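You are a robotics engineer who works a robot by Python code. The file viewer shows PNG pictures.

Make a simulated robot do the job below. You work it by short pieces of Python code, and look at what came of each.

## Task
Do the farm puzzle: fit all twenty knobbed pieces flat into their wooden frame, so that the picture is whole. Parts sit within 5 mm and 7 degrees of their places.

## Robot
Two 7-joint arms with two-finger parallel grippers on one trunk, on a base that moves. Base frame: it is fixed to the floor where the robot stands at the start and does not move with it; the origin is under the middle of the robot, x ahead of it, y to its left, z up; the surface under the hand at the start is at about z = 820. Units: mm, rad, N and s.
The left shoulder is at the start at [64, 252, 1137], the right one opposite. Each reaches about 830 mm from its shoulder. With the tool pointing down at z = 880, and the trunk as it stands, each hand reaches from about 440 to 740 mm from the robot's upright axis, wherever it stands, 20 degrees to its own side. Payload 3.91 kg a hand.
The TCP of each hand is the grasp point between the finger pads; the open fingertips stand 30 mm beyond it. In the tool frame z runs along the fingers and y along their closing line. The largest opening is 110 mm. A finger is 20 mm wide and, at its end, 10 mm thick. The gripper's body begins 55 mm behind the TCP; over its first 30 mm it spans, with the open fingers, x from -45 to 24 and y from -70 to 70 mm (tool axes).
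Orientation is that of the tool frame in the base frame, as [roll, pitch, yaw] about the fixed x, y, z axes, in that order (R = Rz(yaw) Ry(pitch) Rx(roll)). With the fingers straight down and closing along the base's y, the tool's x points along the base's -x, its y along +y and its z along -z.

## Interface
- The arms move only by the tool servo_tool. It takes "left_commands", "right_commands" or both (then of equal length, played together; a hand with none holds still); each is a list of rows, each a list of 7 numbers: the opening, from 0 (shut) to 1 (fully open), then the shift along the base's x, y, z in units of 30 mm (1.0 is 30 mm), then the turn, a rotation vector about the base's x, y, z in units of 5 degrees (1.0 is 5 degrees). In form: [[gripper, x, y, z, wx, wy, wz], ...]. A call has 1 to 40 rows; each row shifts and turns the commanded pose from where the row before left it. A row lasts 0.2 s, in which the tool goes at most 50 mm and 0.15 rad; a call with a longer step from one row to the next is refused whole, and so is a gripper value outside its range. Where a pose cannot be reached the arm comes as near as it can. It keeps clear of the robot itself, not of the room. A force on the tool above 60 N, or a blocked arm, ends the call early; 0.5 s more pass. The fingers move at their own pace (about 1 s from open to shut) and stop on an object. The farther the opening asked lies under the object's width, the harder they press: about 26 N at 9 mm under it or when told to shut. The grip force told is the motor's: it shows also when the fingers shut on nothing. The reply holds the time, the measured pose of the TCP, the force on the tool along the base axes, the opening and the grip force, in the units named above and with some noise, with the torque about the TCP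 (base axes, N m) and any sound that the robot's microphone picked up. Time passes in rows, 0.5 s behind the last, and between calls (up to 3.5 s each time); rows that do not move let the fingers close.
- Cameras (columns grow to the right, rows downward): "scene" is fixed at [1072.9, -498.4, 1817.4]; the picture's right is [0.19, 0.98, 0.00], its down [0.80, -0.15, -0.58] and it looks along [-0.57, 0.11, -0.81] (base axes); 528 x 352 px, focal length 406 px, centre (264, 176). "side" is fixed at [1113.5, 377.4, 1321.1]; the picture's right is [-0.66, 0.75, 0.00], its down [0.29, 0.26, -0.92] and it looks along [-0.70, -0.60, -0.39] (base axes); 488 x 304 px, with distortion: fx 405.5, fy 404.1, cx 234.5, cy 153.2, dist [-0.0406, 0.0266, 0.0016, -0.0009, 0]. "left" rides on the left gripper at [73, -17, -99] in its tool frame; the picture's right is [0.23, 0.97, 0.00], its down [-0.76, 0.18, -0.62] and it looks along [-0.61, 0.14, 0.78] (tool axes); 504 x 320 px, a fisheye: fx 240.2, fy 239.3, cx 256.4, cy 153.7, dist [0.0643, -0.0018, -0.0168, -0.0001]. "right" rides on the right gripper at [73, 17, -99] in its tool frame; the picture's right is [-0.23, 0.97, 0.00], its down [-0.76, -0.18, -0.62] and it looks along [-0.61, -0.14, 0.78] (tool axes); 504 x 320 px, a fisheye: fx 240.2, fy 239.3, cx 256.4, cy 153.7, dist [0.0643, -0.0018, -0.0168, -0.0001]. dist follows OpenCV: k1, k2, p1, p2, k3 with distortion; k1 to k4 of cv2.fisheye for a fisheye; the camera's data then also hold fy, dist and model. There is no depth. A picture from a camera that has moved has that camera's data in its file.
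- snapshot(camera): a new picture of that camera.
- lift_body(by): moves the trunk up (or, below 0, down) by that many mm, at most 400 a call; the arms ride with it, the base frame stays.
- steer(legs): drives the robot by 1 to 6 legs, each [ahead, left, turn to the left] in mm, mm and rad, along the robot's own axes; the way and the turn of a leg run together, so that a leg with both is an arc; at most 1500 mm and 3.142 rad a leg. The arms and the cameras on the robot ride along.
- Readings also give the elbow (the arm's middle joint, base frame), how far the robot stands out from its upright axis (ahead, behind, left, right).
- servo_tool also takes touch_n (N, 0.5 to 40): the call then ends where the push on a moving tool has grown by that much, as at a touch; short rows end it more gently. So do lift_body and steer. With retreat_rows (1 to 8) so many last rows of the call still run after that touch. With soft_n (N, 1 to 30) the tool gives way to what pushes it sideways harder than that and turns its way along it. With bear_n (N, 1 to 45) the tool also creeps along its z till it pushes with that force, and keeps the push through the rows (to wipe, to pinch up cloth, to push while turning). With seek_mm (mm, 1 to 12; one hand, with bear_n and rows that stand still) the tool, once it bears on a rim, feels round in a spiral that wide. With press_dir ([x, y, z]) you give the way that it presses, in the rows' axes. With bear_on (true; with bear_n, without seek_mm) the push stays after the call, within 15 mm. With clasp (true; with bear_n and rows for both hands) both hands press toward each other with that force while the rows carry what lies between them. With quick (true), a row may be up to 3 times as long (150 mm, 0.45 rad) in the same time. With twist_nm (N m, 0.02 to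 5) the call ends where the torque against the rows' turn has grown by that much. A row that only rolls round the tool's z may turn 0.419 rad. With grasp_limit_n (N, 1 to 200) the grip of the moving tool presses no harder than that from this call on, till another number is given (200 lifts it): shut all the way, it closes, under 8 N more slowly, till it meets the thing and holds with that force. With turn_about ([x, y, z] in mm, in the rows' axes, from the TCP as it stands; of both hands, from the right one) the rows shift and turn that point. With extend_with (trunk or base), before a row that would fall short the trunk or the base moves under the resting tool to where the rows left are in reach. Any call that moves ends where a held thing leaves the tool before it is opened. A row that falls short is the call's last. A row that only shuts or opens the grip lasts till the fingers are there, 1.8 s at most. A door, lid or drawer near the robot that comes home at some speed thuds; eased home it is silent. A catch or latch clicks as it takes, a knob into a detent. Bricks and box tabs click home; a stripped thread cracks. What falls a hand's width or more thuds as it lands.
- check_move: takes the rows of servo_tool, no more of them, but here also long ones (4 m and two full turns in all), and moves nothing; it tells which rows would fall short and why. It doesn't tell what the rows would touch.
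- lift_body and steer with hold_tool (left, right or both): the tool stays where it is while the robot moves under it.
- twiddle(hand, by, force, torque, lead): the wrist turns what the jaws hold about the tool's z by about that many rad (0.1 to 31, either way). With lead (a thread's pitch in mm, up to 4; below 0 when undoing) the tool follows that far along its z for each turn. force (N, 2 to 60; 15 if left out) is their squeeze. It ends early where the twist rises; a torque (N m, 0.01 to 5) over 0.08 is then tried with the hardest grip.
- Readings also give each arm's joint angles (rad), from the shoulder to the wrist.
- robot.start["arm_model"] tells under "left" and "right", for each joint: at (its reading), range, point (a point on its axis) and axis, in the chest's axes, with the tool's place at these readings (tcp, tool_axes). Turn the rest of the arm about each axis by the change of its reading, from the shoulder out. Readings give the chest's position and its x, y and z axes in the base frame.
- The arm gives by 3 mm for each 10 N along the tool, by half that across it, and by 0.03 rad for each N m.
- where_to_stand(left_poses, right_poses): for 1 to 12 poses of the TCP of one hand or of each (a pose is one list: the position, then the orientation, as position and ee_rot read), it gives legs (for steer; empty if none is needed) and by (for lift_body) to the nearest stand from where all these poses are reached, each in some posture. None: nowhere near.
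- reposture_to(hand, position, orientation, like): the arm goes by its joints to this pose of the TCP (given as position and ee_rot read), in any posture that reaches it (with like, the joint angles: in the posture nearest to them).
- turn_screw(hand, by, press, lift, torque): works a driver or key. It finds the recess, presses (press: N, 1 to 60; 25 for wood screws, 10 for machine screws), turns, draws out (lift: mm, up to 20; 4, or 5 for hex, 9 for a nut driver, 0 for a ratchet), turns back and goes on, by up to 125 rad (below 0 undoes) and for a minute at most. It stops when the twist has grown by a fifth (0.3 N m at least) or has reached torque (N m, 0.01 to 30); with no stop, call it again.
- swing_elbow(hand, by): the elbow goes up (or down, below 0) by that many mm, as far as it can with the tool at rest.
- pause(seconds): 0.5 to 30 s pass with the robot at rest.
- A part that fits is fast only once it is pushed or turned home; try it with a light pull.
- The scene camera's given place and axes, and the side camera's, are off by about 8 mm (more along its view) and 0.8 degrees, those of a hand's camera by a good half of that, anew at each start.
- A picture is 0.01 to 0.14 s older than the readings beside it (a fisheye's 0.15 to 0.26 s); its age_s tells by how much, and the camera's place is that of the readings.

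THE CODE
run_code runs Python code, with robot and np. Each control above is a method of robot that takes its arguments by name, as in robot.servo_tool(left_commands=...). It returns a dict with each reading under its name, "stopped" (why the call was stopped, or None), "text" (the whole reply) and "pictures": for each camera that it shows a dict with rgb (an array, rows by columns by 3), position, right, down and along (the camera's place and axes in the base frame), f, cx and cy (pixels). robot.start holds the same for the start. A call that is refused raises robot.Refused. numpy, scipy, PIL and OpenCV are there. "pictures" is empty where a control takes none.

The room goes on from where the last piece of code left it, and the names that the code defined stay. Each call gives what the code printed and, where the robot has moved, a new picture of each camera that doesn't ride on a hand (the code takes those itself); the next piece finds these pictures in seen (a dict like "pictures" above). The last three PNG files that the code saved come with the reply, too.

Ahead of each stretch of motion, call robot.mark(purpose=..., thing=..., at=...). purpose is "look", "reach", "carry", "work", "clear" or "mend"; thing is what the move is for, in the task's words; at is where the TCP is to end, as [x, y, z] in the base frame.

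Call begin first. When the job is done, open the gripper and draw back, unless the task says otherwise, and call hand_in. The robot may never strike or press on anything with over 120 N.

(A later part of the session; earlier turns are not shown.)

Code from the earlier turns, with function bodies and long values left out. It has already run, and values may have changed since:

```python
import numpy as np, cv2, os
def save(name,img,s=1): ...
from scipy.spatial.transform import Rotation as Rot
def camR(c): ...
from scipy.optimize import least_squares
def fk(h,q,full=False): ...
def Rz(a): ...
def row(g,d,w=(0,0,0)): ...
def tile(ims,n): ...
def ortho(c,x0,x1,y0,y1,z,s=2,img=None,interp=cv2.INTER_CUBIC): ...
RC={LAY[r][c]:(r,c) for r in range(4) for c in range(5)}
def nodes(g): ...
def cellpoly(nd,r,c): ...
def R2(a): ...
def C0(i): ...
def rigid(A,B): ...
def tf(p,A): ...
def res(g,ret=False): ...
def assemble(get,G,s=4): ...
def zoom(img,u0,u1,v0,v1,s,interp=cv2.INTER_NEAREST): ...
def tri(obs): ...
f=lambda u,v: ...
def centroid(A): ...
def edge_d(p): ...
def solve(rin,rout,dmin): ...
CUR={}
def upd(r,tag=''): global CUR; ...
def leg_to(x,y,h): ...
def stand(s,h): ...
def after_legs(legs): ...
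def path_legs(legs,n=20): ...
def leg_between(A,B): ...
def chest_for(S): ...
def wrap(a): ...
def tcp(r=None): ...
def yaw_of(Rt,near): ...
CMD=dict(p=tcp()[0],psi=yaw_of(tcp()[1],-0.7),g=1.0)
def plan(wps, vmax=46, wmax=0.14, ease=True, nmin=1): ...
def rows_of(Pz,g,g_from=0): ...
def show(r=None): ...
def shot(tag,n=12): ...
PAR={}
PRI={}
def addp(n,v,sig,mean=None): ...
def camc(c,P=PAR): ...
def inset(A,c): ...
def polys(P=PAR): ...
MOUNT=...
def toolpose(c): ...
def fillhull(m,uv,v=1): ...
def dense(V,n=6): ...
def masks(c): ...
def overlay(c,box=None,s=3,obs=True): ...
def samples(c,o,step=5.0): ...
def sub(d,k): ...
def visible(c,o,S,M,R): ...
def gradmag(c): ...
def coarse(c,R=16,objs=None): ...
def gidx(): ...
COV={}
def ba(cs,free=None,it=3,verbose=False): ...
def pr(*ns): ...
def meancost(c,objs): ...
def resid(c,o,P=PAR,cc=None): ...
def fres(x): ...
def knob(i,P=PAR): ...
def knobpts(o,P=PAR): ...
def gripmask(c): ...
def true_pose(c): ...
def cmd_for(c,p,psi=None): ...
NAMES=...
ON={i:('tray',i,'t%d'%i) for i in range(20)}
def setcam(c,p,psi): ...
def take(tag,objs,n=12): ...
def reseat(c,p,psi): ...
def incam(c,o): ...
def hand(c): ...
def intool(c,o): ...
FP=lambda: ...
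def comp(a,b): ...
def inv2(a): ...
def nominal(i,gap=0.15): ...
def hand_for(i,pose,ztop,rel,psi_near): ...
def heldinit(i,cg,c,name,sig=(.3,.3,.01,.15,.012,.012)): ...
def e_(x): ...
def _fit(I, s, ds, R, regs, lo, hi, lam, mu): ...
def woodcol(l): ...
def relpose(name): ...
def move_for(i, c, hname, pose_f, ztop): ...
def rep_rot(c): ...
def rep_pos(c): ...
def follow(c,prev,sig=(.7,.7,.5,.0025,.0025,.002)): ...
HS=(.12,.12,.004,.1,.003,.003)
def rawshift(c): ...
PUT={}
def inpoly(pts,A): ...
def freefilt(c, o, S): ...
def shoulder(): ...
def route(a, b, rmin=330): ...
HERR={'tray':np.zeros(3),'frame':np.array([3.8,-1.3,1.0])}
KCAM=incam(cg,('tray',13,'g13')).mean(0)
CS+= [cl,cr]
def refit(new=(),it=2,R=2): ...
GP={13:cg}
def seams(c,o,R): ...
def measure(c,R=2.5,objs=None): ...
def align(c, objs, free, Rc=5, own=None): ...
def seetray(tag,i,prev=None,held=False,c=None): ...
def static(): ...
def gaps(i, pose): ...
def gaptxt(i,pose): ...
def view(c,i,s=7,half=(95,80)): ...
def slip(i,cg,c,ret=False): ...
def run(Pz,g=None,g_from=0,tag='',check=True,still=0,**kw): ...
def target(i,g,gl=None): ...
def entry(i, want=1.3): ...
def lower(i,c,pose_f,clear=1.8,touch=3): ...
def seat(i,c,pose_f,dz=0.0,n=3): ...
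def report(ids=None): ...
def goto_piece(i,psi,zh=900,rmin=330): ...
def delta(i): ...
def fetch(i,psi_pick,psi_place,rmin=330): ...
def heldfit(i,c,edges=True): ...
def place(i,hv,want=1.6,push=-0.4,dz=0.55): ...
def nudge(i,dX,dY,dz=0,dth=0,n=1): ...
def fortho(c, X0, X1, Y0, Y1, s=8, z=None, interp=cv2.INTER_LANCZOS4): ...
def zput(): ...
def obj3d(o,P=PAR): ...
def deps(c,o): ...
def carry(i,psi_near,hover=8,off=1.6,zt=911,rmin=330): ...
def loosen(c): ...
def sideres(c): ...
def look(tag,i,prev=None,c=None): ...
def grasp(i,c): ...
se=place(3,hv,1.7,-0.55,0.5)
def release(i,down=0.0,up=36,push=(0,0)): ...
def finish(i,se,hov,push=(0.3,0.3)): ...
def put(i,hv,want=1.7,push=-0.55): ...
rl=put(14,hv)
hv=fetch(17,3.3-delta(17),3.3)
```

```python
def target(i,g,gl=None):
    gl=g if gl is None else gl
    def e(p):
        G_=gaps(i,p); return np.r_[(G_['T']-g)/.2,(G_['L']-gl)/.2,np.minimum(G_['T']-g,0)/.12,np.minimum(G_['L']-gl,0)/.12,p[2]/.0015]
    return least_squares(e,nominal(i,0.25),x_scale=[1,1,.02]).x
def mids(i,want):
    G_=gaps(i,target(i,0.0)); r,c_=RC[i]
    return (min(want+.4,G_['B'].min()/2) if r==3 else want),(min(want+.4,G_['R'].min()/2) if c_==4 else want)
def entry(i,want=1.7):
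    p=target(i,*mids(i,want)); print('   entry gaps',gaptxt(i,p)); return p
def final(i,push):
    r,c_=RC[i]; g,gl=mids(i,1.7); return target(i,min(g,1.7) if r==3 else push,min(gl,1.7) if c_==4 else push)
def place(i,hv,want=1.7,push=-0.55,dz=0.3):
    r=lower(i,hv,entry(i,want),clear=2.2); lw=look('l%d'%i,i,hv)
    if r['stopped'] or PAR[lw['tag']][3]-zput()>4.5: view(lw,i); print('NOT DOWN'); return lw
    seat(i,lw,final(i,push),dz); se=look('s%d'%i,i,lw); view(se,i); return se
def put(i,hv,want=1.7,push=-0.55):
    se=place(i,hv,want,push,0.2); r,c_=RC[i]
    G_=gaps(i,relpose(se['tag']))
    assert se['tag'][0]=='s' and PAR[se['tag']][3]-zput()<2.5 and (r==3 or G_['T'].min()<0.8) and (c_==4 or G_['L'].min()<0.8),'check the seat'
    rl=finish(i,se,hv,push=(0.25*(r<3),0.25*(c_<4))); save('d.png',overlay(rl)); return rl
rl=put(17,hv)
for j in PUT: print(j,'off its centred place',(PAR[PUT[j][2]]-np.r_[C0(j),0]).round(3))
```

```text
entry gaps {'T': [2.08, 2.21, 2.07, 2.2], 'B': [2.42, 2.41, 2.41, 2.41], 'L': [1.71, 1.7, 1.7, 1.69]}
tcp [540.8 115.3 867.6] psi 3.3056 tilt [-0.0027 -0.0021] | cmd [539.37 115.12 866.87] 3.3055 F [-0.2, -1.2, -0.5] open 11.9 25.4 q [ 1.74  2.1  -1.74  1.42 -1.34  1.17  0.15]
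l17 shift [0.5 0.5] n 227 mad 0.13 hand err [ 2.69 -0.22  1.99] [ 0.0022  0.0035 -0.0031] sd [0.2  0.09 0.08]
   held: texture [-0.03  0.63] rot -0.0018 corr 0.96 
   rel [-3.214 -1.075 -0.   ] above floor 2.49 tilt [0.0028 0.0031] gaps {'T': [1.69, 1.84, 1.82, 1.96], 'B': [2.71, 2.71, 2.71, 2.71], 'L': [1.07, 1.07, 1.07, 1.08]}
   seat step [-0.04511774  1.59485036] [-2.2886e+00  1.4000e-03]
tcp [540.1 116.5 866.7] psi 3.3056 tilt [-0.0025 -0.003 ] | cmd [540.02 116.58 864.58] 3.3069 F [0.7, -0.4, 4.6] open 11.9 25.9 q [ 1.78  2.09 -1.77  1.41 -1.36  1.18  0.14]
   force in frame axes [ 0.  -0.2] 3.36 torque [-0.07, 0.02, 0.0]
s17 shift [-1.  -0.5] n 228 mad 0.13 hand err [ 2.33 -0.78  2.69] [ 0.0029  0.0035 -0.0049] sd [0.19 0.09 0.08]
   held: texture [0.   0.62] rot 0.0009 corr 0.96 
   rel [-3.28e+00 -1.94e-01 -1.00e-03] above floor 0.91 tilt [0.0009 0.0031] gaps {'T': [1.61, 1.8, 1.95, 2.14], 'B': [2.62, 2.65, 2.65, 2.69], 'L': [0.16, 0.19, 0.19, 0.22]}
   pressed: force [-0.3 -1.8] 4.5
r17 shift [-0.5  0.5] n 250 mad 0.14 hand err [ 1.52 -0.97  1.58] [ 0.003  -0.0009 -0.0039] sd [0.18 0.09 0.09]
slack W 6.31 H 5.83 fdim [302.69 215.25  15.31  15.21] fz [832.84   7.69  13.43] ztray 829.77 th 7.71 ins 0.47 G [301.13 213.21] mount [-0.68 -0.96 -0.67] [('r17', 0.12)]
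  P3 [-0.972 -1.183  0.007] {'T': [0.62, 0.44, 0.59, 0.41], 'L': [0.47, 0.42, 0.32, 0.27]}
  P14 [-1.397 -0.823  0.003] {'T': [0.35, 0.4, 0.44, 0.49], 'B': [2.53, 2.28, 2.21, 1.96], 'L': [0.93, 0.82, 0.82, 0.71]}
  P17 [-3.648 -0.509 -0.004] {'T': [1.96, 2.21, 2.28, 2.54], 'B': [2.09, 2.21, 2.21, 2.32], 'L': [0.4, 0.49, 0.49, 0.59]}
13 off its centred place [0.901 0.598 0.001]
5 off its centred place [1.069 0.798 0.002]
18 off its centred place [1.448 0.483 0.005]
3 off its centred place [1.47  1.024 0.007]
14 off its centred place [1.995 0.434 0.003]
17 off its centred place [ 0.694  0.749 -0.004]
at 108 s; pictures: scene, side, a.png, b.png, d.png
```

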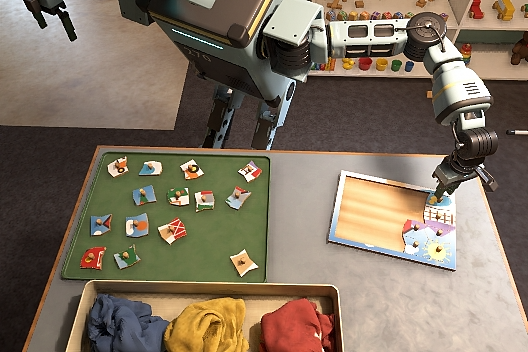

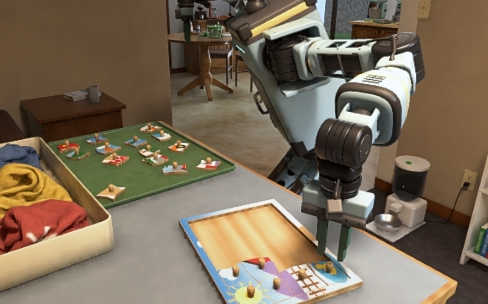

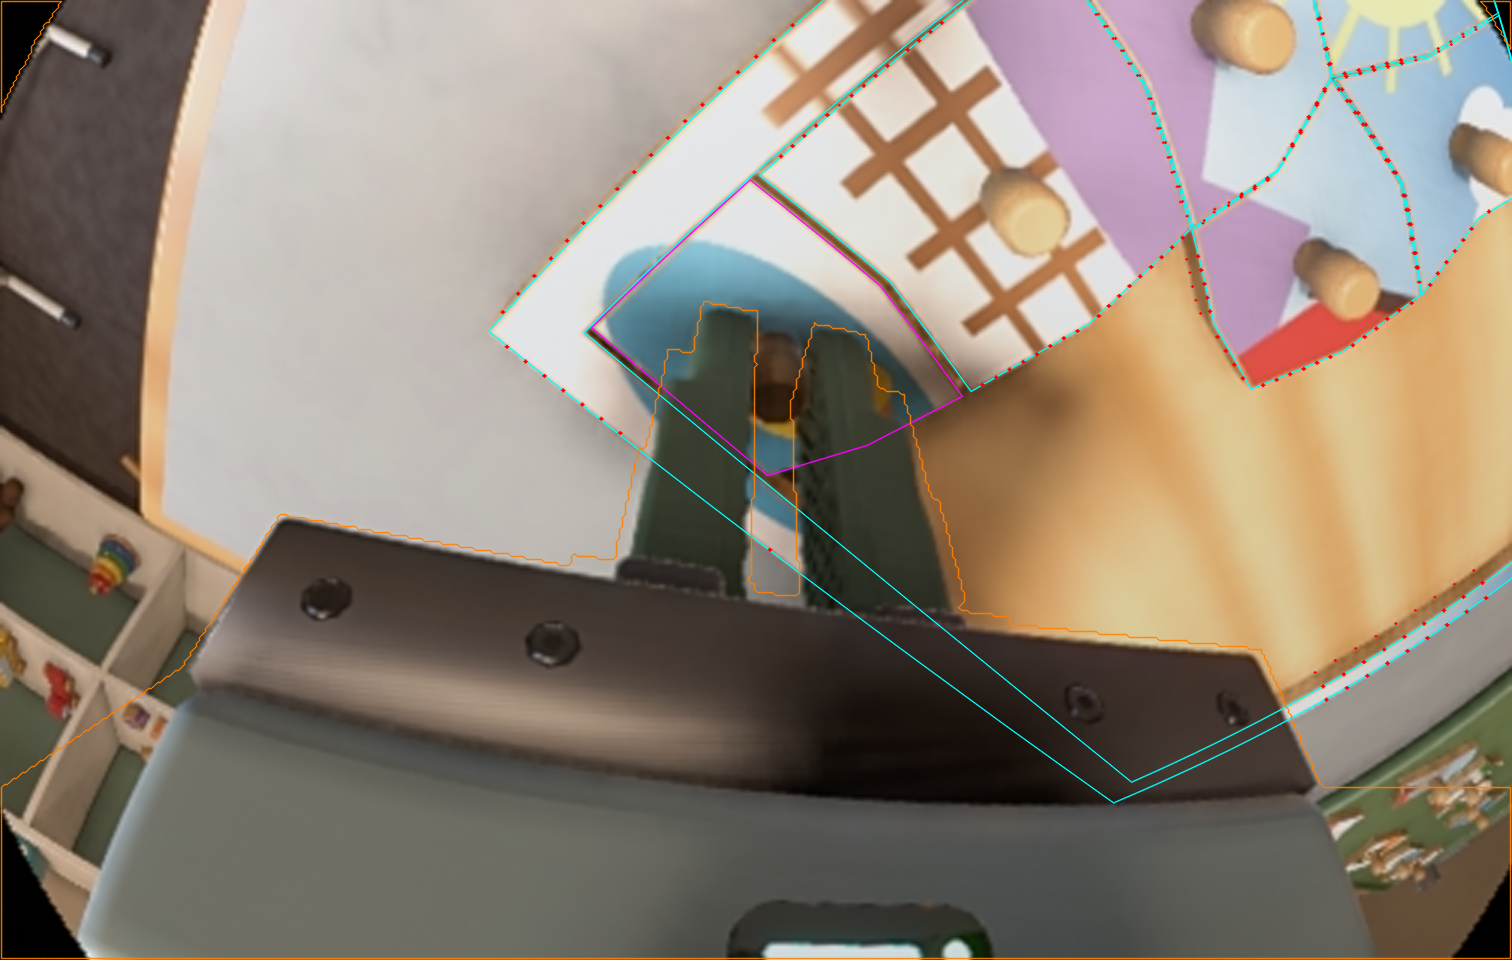

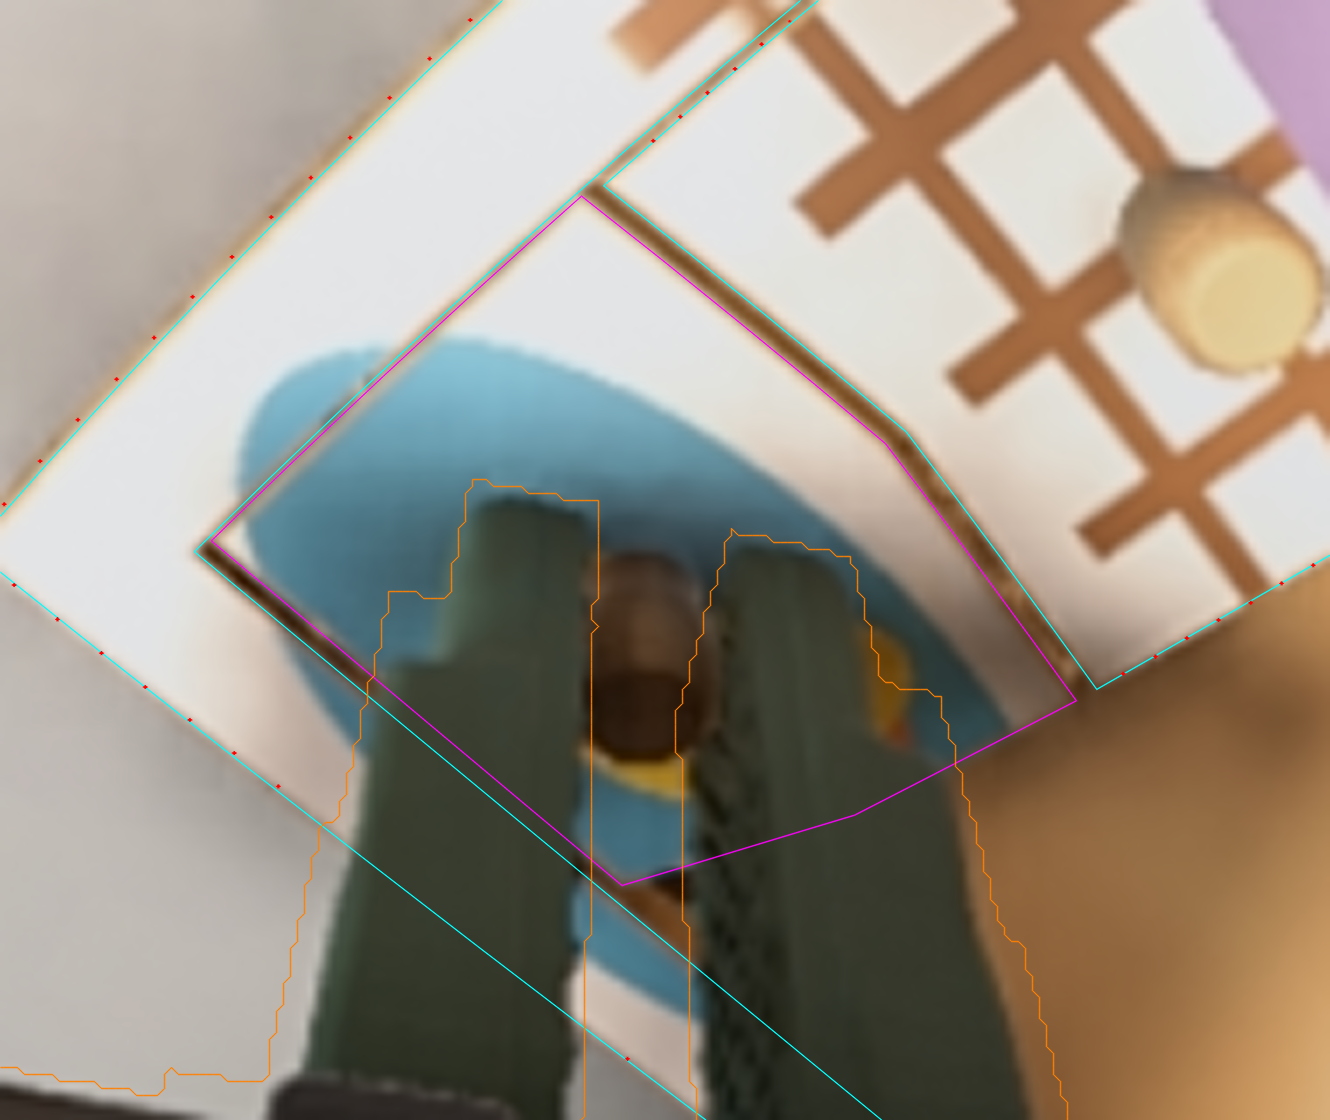

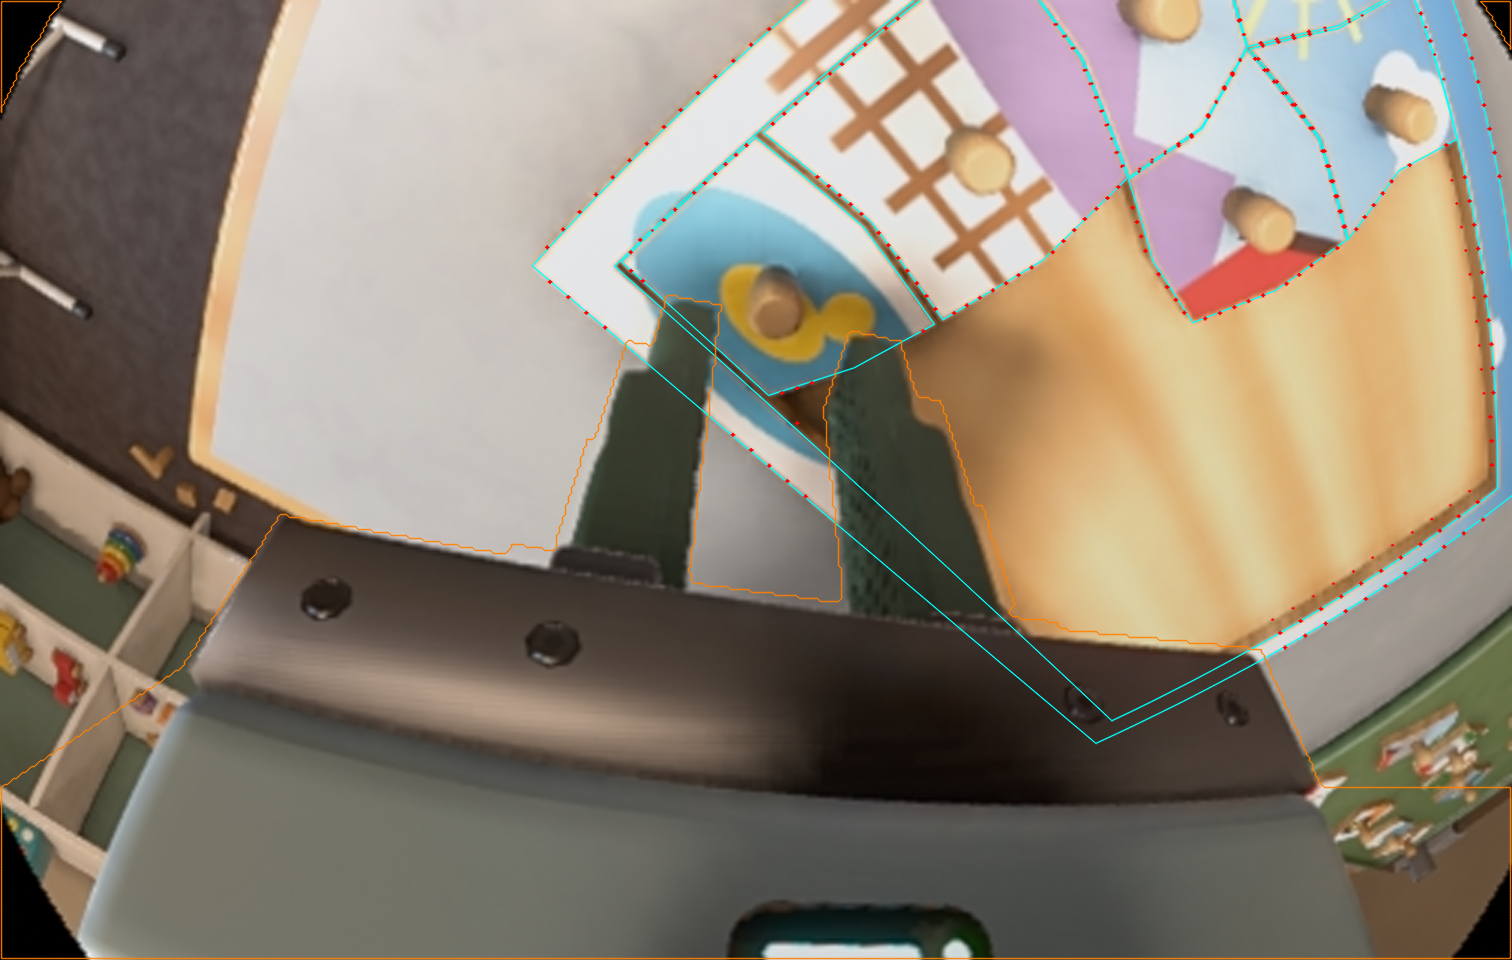

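```python
def heldinit(i,cg,c,name,sig=HS):
    cc=camc(c); q=incam(cg,('tray',i,'g%d'%i)); q=q+q.mean(0)*0.0045; V=q@camR(cc)+cc['position']; A=np.c_[polys()[i],np.zeros(8)]
    Rr=Rot.align_vectors(V-V.mean(0),A-A.mean(0))[0].as_matrix(); t=V.mean(0)-Rr@A.mean(0)
    th=np.arctan2(Rr[1,0]-Rr[0,1],Rr[0,0]+Rr[1,1]); w=Rot.from_matrix(Rr@Rz(-th)).as_rotvec(); addp(name,[t[0],t[1],th,t[2],w[0],w[1]],sig); return ('held',i,name)
def finish(i,se,hov,push=(0.3,0.3)):
    addp('p%d'%i,relpose(se['tag']),[.35,.35,.005]); PUT[i]=('put',i,'p%d'%i); h=PAR[se['tag']][3]-zput(); Fz=CUR['left_mean force'][2]
    release(i,min(h,1.5) if (h>0.9 and Fz<2.5) else 0,push=push)
    c=look('r%d'%i,None,se); n='e_r%d'%i
    for R in (1.5,1.5): measure(c,R); ba([c],[n,'p%d'%i])
    for c_ in (c,hov):
        loosen(c_)
        if not any(c_ is x for x in CS): CS.append(c_)
    refit([c],it=1,R=1.5); report(); return c
def put(i,hv,want=1.8,push=-0.35):
    se=place(i,hv,want,push,-0.1); r,c_=RC[i]
    G_=gaps(i,relpose(se['tag']))
    assert se['tag'][0]=='s' and PAR[se['tag']][3]-zput()<2.2 and (r==3 or G_['T'].min()<1.0) and (c_==4 or G_['L'].min()<1.0),'check the seat'
    rl=finish(i,se,hv,push=(0.25*(r<3),0.25*(c_<4))); save('d.png',overlay(rl)); return rl
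def restand(S,i,psi,zh=905,legs=None):
    now=np.array(CUR['robot x, y, heading']); S=np.array(S); k=tf(PAR['t%d'%i],knob(i))-HERR['tray'][:2]
    pre=tf(now,tf(inv2(S),k)); a=np.r_[CMD['p'],CMD['psi']]; tgt=np.r_[pre,zh,psi-(S[2]-now[2])]; d=tgt-a; v=route(a,tgt)[0]
    legs=legs or [leg_between(now,S)]; pth=path_legs(legs); print('legs',np.round(legs,2),'edge',round(min(edge_d(p) for p in pth)),'arm first to',tgt.round(1)); assert min(edge_d(p) for p in pth)>290
    Pz=plan([np.r_[v[:2],920,a[3]+d[3]*v[2]],tgt]); robot.mark(purpose='reach',thing=NAMES[i]+' piece',at=[float(k[0]),float(k[1]),float(zh)])
    run(Pz,g=32/110,tag='swing%d'%i); r=upd(robot.steer(legs=legs),'steer'); print(r['stopped'],r['robot x, y, heading'],S.round(2))
    if r['stopped']: print(r['text'])
    P,Rt=tcp(); CMD.update(p=np.r_[P[:2],CMD['p'][2]],psi=yaw_of(Rt,psi)); show()
def fetch2(i,psi_place,rmin=330):
    cp=seetray('pre%d'%i,i); HERR['tray']=hand(cp)[0]-cp['cmd'][:3]
    ba([cp],['t%d'%i]); measure(cp,1.5)
    save('c.png',overlay(cp)); cg=grasp(i,cp); save('c.png',np.vstack([overlay(cp,(0,504,0,225),2.6),overlay(cg,(0,504,0,225),2.6)]))
    carry(i,psi_place,rmin=rmin); hv=look('h%d'%i,i); HERR['frame']=hand(hv)[0]-hv['cmd'][:3]; view(hv,i); return hv
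def fetch(i,psi_place,rmin=330):
    goto_piece(i,psi_place-delta(i),rmin=rmin); return fetch2(i,psi_place,rmin)
SB=stand((158,-388),np.radians(-49)); print(SB,edge_d(SB))
for i in (10,11,6,15,9,16): print(i,round(delta(i),2),np.linalg.norm(tf(PAR['t%d'%i],knob(i))-[158,-388]).round(),np.linalg.norm(tf(FP(),C0(i)+knob(i))-[158,-388]).round())
HERR['tray']=np.array([4,-3,0.]); restand(SB,10,3.2-delta(10),903)
cp=seetray('pre10',10); save('a.png',overlay(cp))
```

```text
(np.float64(-74.17459207153101), np.float64(-505.02546217135045), np.float64(-0.8552113334772214)) 299.83566720343447
10 1.07 530.0 578.0
11 1.1 463.0 525.0
6 2.51 388.0 475.0
15 1.25 602.0 552.0
9 -1.25 270.0 495.0
16 -0.85 547.0 443.0
legs [[  69.36 -104.33   -0.14]] edge 299 arm first to [ 500.4 -637.7  903.     2.3]
None [-76.7, -507.0, -0.856] [ -74.17 -505.03   -0.86]
tcp [ 434.8 -836.3  903.4] psi 2.1296 tilt [-0.001   0.0005] | cmd [ 434.8 -836.3  903. ] 2.1296 F [0.5, -0.9, -0.5] open 31.8 0.1 q [ 1.83  0.51 -1.37  1.41 -1.76  1.64  0.72]
pre10 shift (np.float64(1.5), np.float64(0.0)) n 177 mad 0.22 own n 45 mad 0.12 hand err [ 5.25 -3.95  1.13] [0.0005 0.0053 0.0003]
at 114 s; pictures: scene, side, a.png
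```

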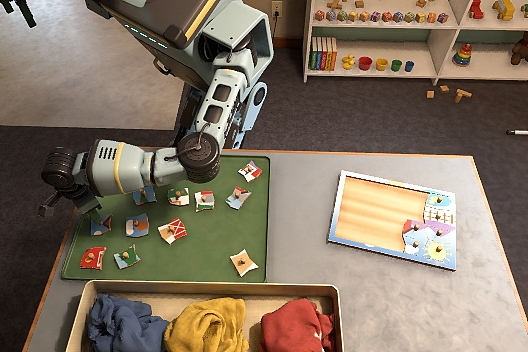

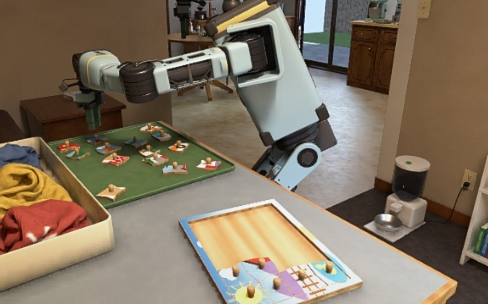

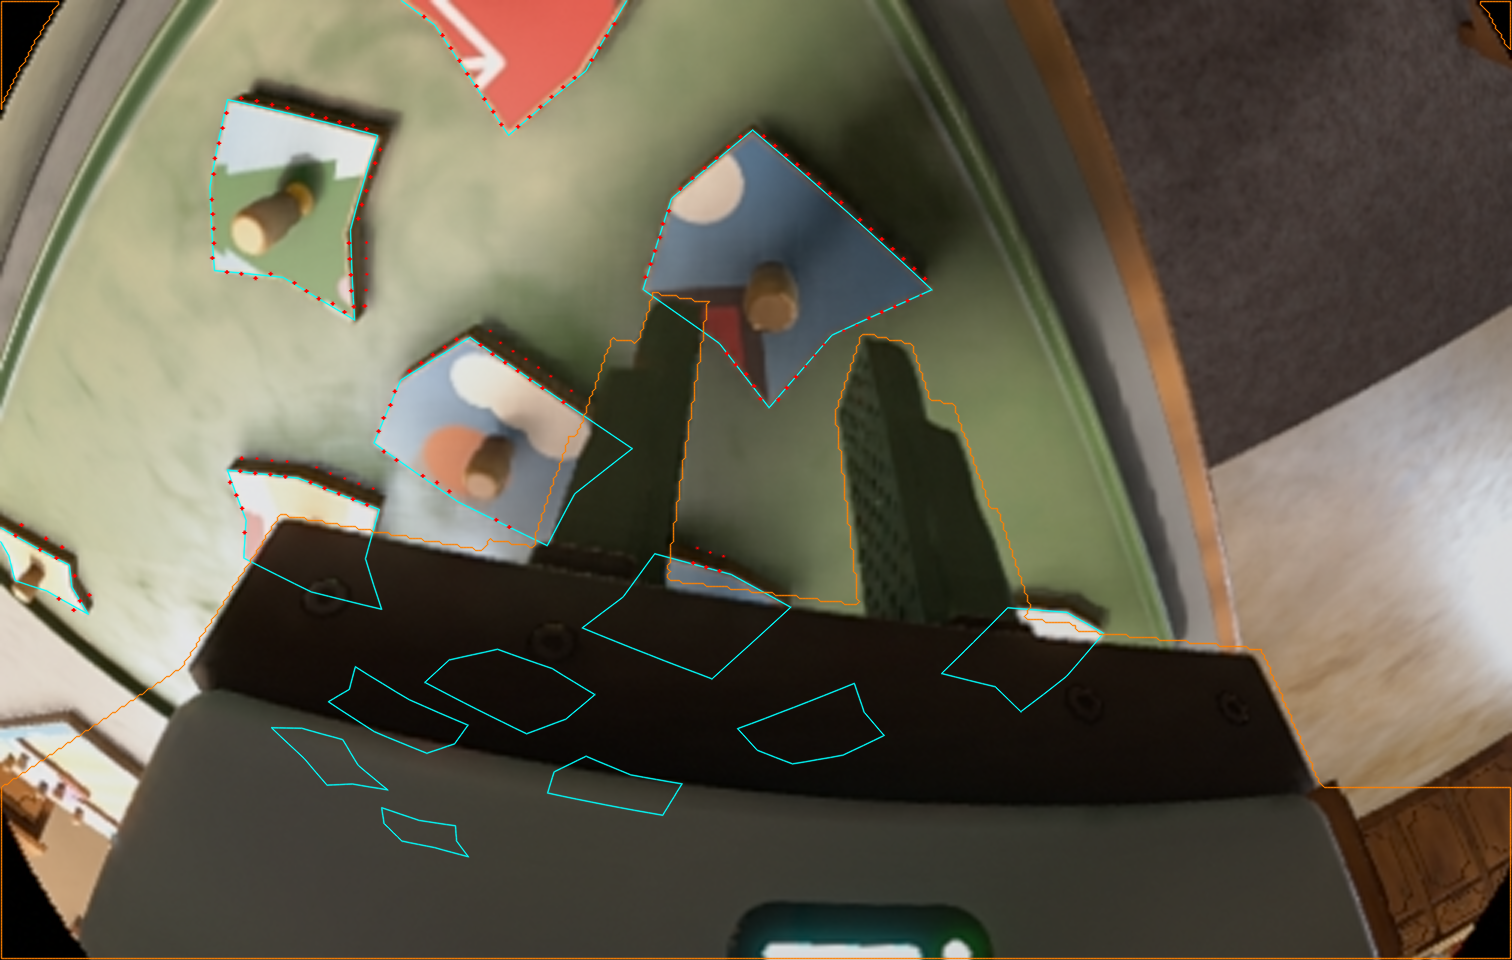

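```python
def fetch2(i,psi_place,rmin=330,cp=None):
    cp=cp or seetray('pre%d'%i,i); HERR['tray']=hand(cp)[0]-cp['cmd'][:3]
    ba([cp],['t%d'%i]); measure(cp,1.5)
    save('c.png',overlay(cp)); cg=grasp(i,cp); save('c.png',np.vstack([overlay(cp,(0,504,0,225),2.2),overlay(cg,(0,504,0,225),2.2)]))
    carry(i,psi_place,off=1.8,rmin=rmin); hv=look('h%d'%i,i); HERR['frame']=hand(hv)[0]-hv['cmd'][:3]; view(hv,i); return hv
def view(c,i,s=5.5,half=(95,75)):
    u,v=262,112; box=(u-half[0],u+half[0],max(0,v-half[1]),v+half[1]); save('a.png',overlay(c,(0,504,0,230),2.6)); save('b.png',overlay(c,box,s))
HERR['frame']=np.array([2.5,-1.2,1.0]); hv=fetch2(10,3.2,cp=cp)
```

```text
correction [ -1.01   1.9  -41.31]
tcp [ 431.4 -833.1  864. ] psi 2.1296 tilt [-0.001   0.0005] | cmd [ 433.79 -834.4   861.69] 2.1296 F [-0.5, 0.0, 0.0] open 11.8 26.3 q [ 1.77  0.51 -1.4   1.4  -1.8   1.57  0.72]
g10 shift (np.float64(-1.5), np.float64(-0.5)) n 178 mad 0.23 own n 39 mad 0.10 hand err [ 3.51 -4.85  1.12] [-0.0016  0.0004 -0.0022]
slack W 6.48 H 5.91 fdim [302.62 215.15  15.29  15.19] fz [832.92   7.68  13.43] ztray 829.84 th 7.71 ins 0.50 G [301.1  213.21] mount [-0.73 -1.01 -0.68] [('pre10', 0.14), ('g10', 0.13)]
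moved [-1.132 -0.564  0.003] knob off [-0.15 -0.49 -0.22]
   entry gaps {'T': [1.77, 1.76, 1.76, 1.74], 'L': [1.6, 1.65, 2.42, 2.47]}
24 rows to [632.83 -60.11 880.68   3.19]
tcp [632.2 -59.9 881.1] psi 3.1926 tilt [-0.0021  0.0015] | cmd [632.83 -60.11 880.68] 3.1946 F [0.7, -0.3, 0.4] open 11.9 25.6 q [ 1.72  1.94 -1.72  1.05 -1.24  1.25 -0.04]
h10 shift [-2. -2.] n 302 mad 0.12 hand err [ 0.91 -3.    1.08] [ 0.0002 -0.0005 -0.0032] sd [0.13 0.1  0.11]
   held: texture [ 0.12 -0.47] rot 0.0015 corr 0.92 (edges would give [ 0.243  0.086 -0.004] n 39 mad 0.11)
   rel [-2.401e+00 -6.413e+00 -2.000e-03] above floor 15.19 tilt [ 0.0041 -0.0008] gaps {'T': [2.34, 2.4, 2.4, 2.47], 'L': [3.93, 4.05, 5.25, 5.36]}
at 121 s; pictures: scene, side, c.png, a.png, b.png
```

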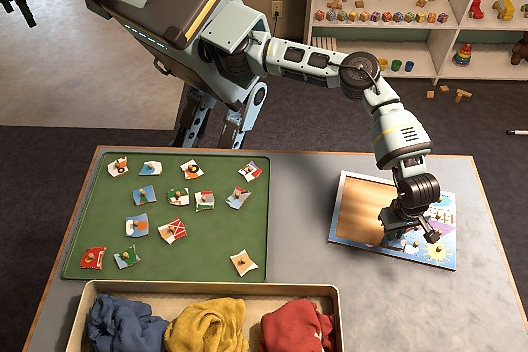

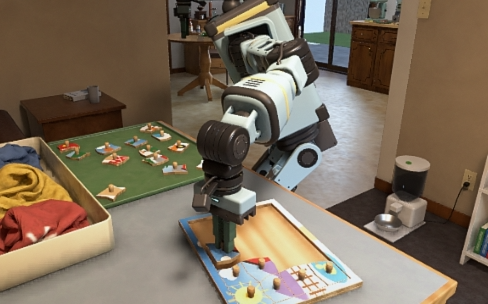

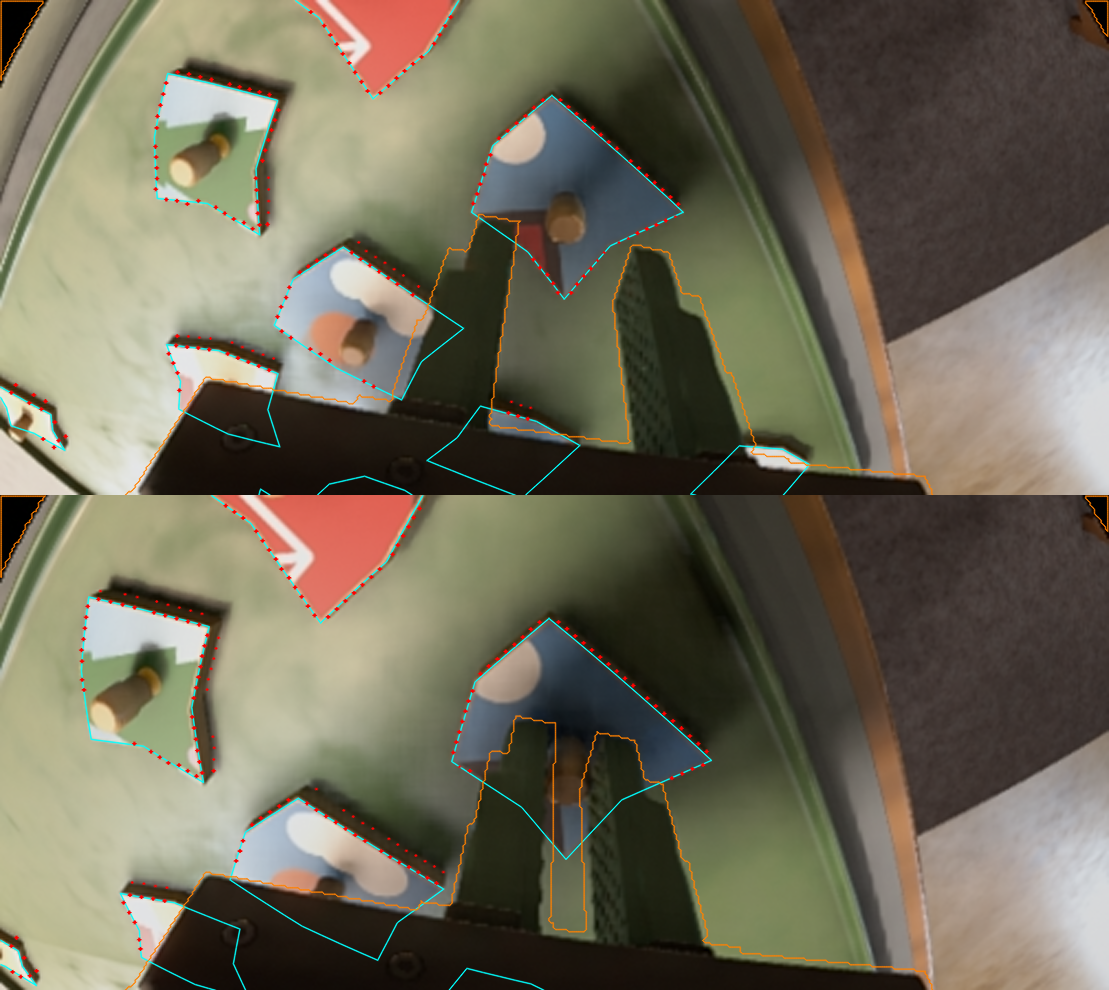

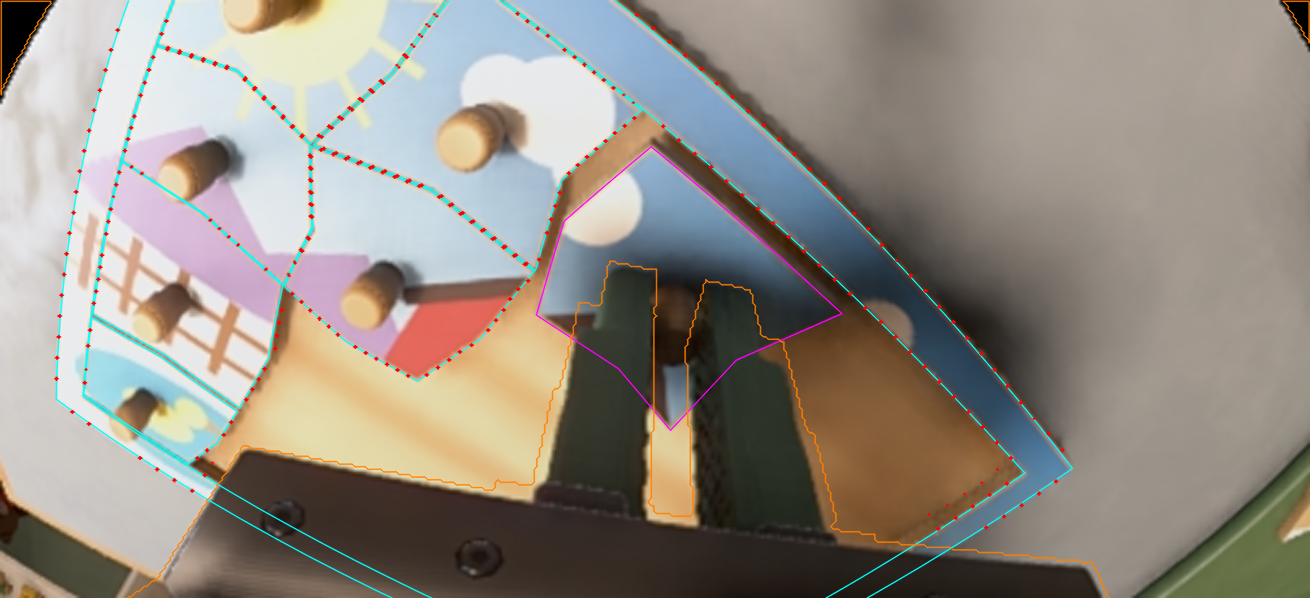

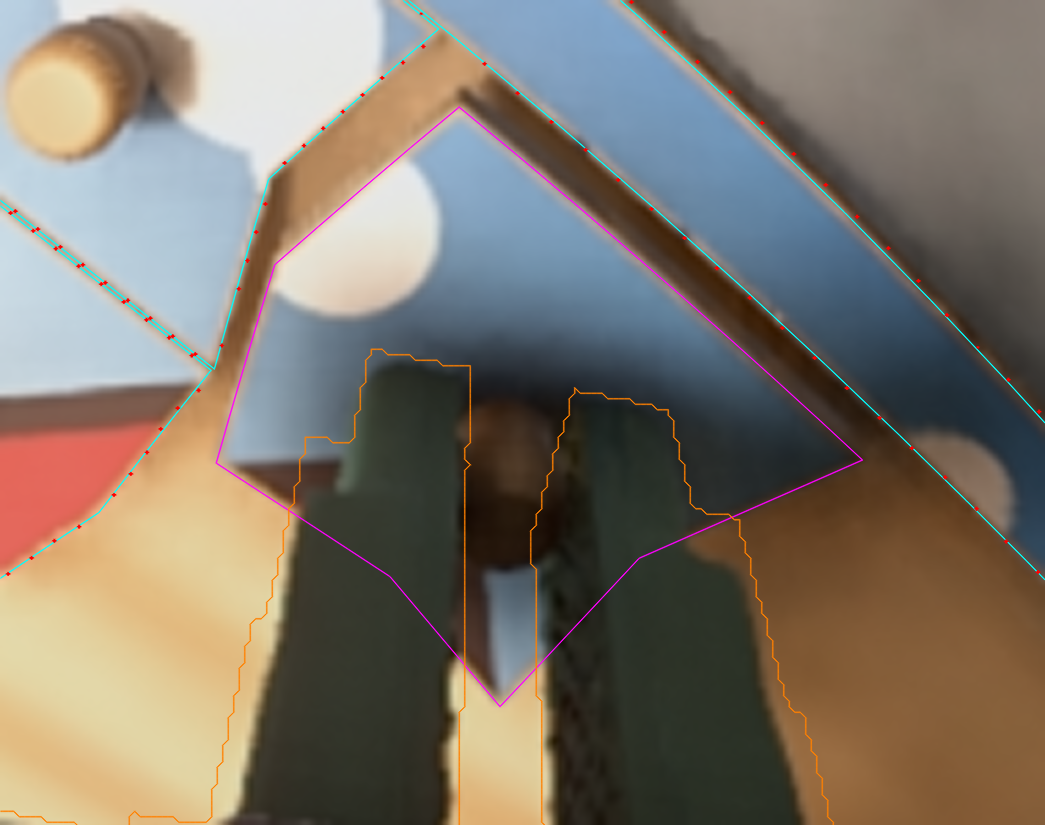

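```python
def diag(i,p):
    A=tf(p,polys()[i]); r,c_=RC[i]; out={}
    for j in PUT:
        if abs(RC[j][0]-r)==1 and abs(RC[j][1]-c_)==1:
            B=tf(PAR[PUT[j][2]],polys()[j]); out[j]=round(float(min(-inpoly(A,B).max(),-inpoly(B,A).max())),2)
    return out
def entry(i,want=1.7):
    p=target(i,*mids(i,want)); d=diag(i,p); print('   entry gaps',gaptxt(i,p),'diagonal',d); assert min(list(d.values())+[9])>1.0; return p
rl=put(10,hv); hv=fetch(11,3.2)
```

```text
entry gaps {'T': [1.77, 1.76, 1.76, 1.74], 'L': [1.6, 1.65, 2.42, 2.47]} diagonal {3: 1.96}
tcp [634.1 -58.3 868.5] psi 3.1926 tilt [-0.0021  0.0015] | cmd [634.6  -57.87 867.69] 3.1972 F [-1.2, 0.4, -0.1] open 11.9 25.9 q [ 1.74  1.91 -1.77  1.02 -1.21  1.22 -0.06]
l10 shift [0.  0.5] n 279 mad 0.09 hand err [ 0.97 -2.68  0.42] [ 0.002  -0.0014 -0.004 ] sd [0.13 0.11 0.11]
   held: texture [ 0.05 -0.47] rot 0.0046 corr 0.92 
   rel [-1.888e+00 -3.384e+00 -3.000e-03] above floor 1.53 tilt [ 0.003  -0.0009] gaps {'T': [1.81, 1.89, 1.89, 1.97], 'L': [1.28, 1.41, 2.17, 2.3]}
   seat step [2.16557777 2.34377603] [-1.6334  0.0025]
tcp [634.9 -57.4 867.7] psi 3.1956 tilt [-0.0071  0.0012] | cmd [637.56 -56.69 866.06] 3.1997 F [-2.7, -0.7, 0.8] open 11.9 26.2 q [ 1.74  1.9  -1.78  0.99 -1.2   1.23 -0.07]
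   force in frame axes [-3.1 -2. ] 0.96 torque [0.0, 0.12, 0.09]
s10 shift [-2.  -0.5] n 278 mad 0.09 hand err [-0.36 -3.29  1.31] [ 0.0007 -0.0026 -0.0047] sd [0.13 0.11 0.12]
   held: texture [ 0.06 -0.44] rot 0.0028 corr 0.92 
   rel [-8.020e-01 -2.112e+00 -1.000e-03] above floor 0.79 tilt [0.0053 0.0027] gaps {'T': [0.77, 0.8, 0.8, 0.83], 'L': [0.49, 0.58, 0.76, 0.85]}
r10 shift [0.5 0. ] n 318 mad 0.10 hand err [ 0.58 -3.12  1.45] [ 0.0022 -0.0012 -0.003 ] sd [0.17 0.12 0.13]
slack W 6.55 H 5.99 fdim [302.66 215.21  15.3   15.22] fz [832.91   7.68  13.48] ztray 829.86 th 7.71 ins 0.51 G [301.16 213.26] mount [-0.73 -1.01 -0.69] [('r10', 0.1)]
  P14 [-1.495 -0.845  0.003] {'T': [0.42, 0.45, 0.49, 0.52], 'B': [2.65, 2.4, 2.33, 2.08], 'L': [0.96, 0.84, 0.84, 0.73]}
  P17 [-3.864 -0.575 -0.004] {'T': [2.09, 2.34, 2.4, 2.65], 'B': [2.04, 2.15, 2.15, 2.25], 'L': [0.47, 0.56, 0.56, 0.65]}
  P10 [-7.130e-01 -2.087e+00 -1.000e-03] {'T': [0.67, 0.71, 0.71, 0.76], 'L': [0.49, 0.59, 0.72, 0.82]}
17 rows to [ 455.91 -734.69  898.87    2.11]
tcp [ 455.7 -735.   899.5] psi 2.1136 tilt [ 0.     -0.0012] | cmd [ 455.91 -734.69  898.87] 2.1128 F [0.7, -0.2, -0.1] open 31.5 0.1 q [ 1.75  0.82 -1.33  1.74 -1.75  1.64  0.72]
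pre11 shift (np.float64(0.5), np.float64(-1.5)) n 178 mad 0.19 own n 46 mad 0.27 hand err [ 5.47 -5.12 -0.8 ] [ 0.0035  0.0046 -0.0004]
correction [  0.28   0.64 -35.18]
tcp [ 454.5 -733.7  864. ] psi 2.1136 tilt [-0.0017 -0.0022] | cmd [ 456.19 -734.05  863.69] 2.1128 F [-0.8, 0.1, 1.1] open 11.8 25.7 q [ 1.7   0.82 -1.35  1.72 -1.8   1.57  0.71]
g11 shift (np.float64(-1.0), np.float64(0.5)) n 161 mad 0.20 own n 46 mad 0.14 hand err [ 4.05 -4.81 -0.48] [ 0.0018  0.0043 -0.0006]
slack W 6.66 H 6.04 fdim [302.73 215.24  15.29  15.21] fz [832.93   7.68  13.49] ztray 829.82 th 7.70 ins 0.52 G [301.25 213.34] mount [-0.77 -1.03 -0.69] [('pre11', 0.16), ('g11', 0.18)]
moved [-0.755 -0.312 -0.001] knob off [ 0.74 -0.33  0.59]
   entry gaps {'T': [1.79, 1.78, 1.78, 1.78], 'L': [1.74, 1.71, 2.13, 2.1]} diagonal {}
21 rows to [ 605.31 -112.1   881.33    3.2 ]
tcp [ 603.6 -113.2  882.4] psi 3.2016 tilt [ 0.0023 -0.0045] | cmd [ 605.31 -112.1   881.33] 3.2019 F [0.0, 0.2, -0.2] open 11.8 26.0 q [ 1.68  2.04 -1.66  1.38 -1.32  1.2   0.2 ]
h11 shift [-0.5 -1. ] n 247 mad 0.13 hand err [ 0.29 -4.31  0.43] [ 0.0024 -0.0015 -0.0031] sd [0.11 0.11 0.09]
   held: texture [-0.03  0.1 ] rot -0.0085 corr 0.92 (edges would give [ 0.322 -0.021 -0.001] n 45 mad 0.13)
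   rel [-2.015e+00 -5.437e+00 -3.000e-03] above floor 14.46 tilt [ 0.0025 -0.0035] gaps {'T': [1.94, 2.02, 2.02, 2.11], 'L': [3.1, 3.16, 3.56, 3.62]}
at 136 s; pictures: scene, side, c.png, a.png, b.png
```

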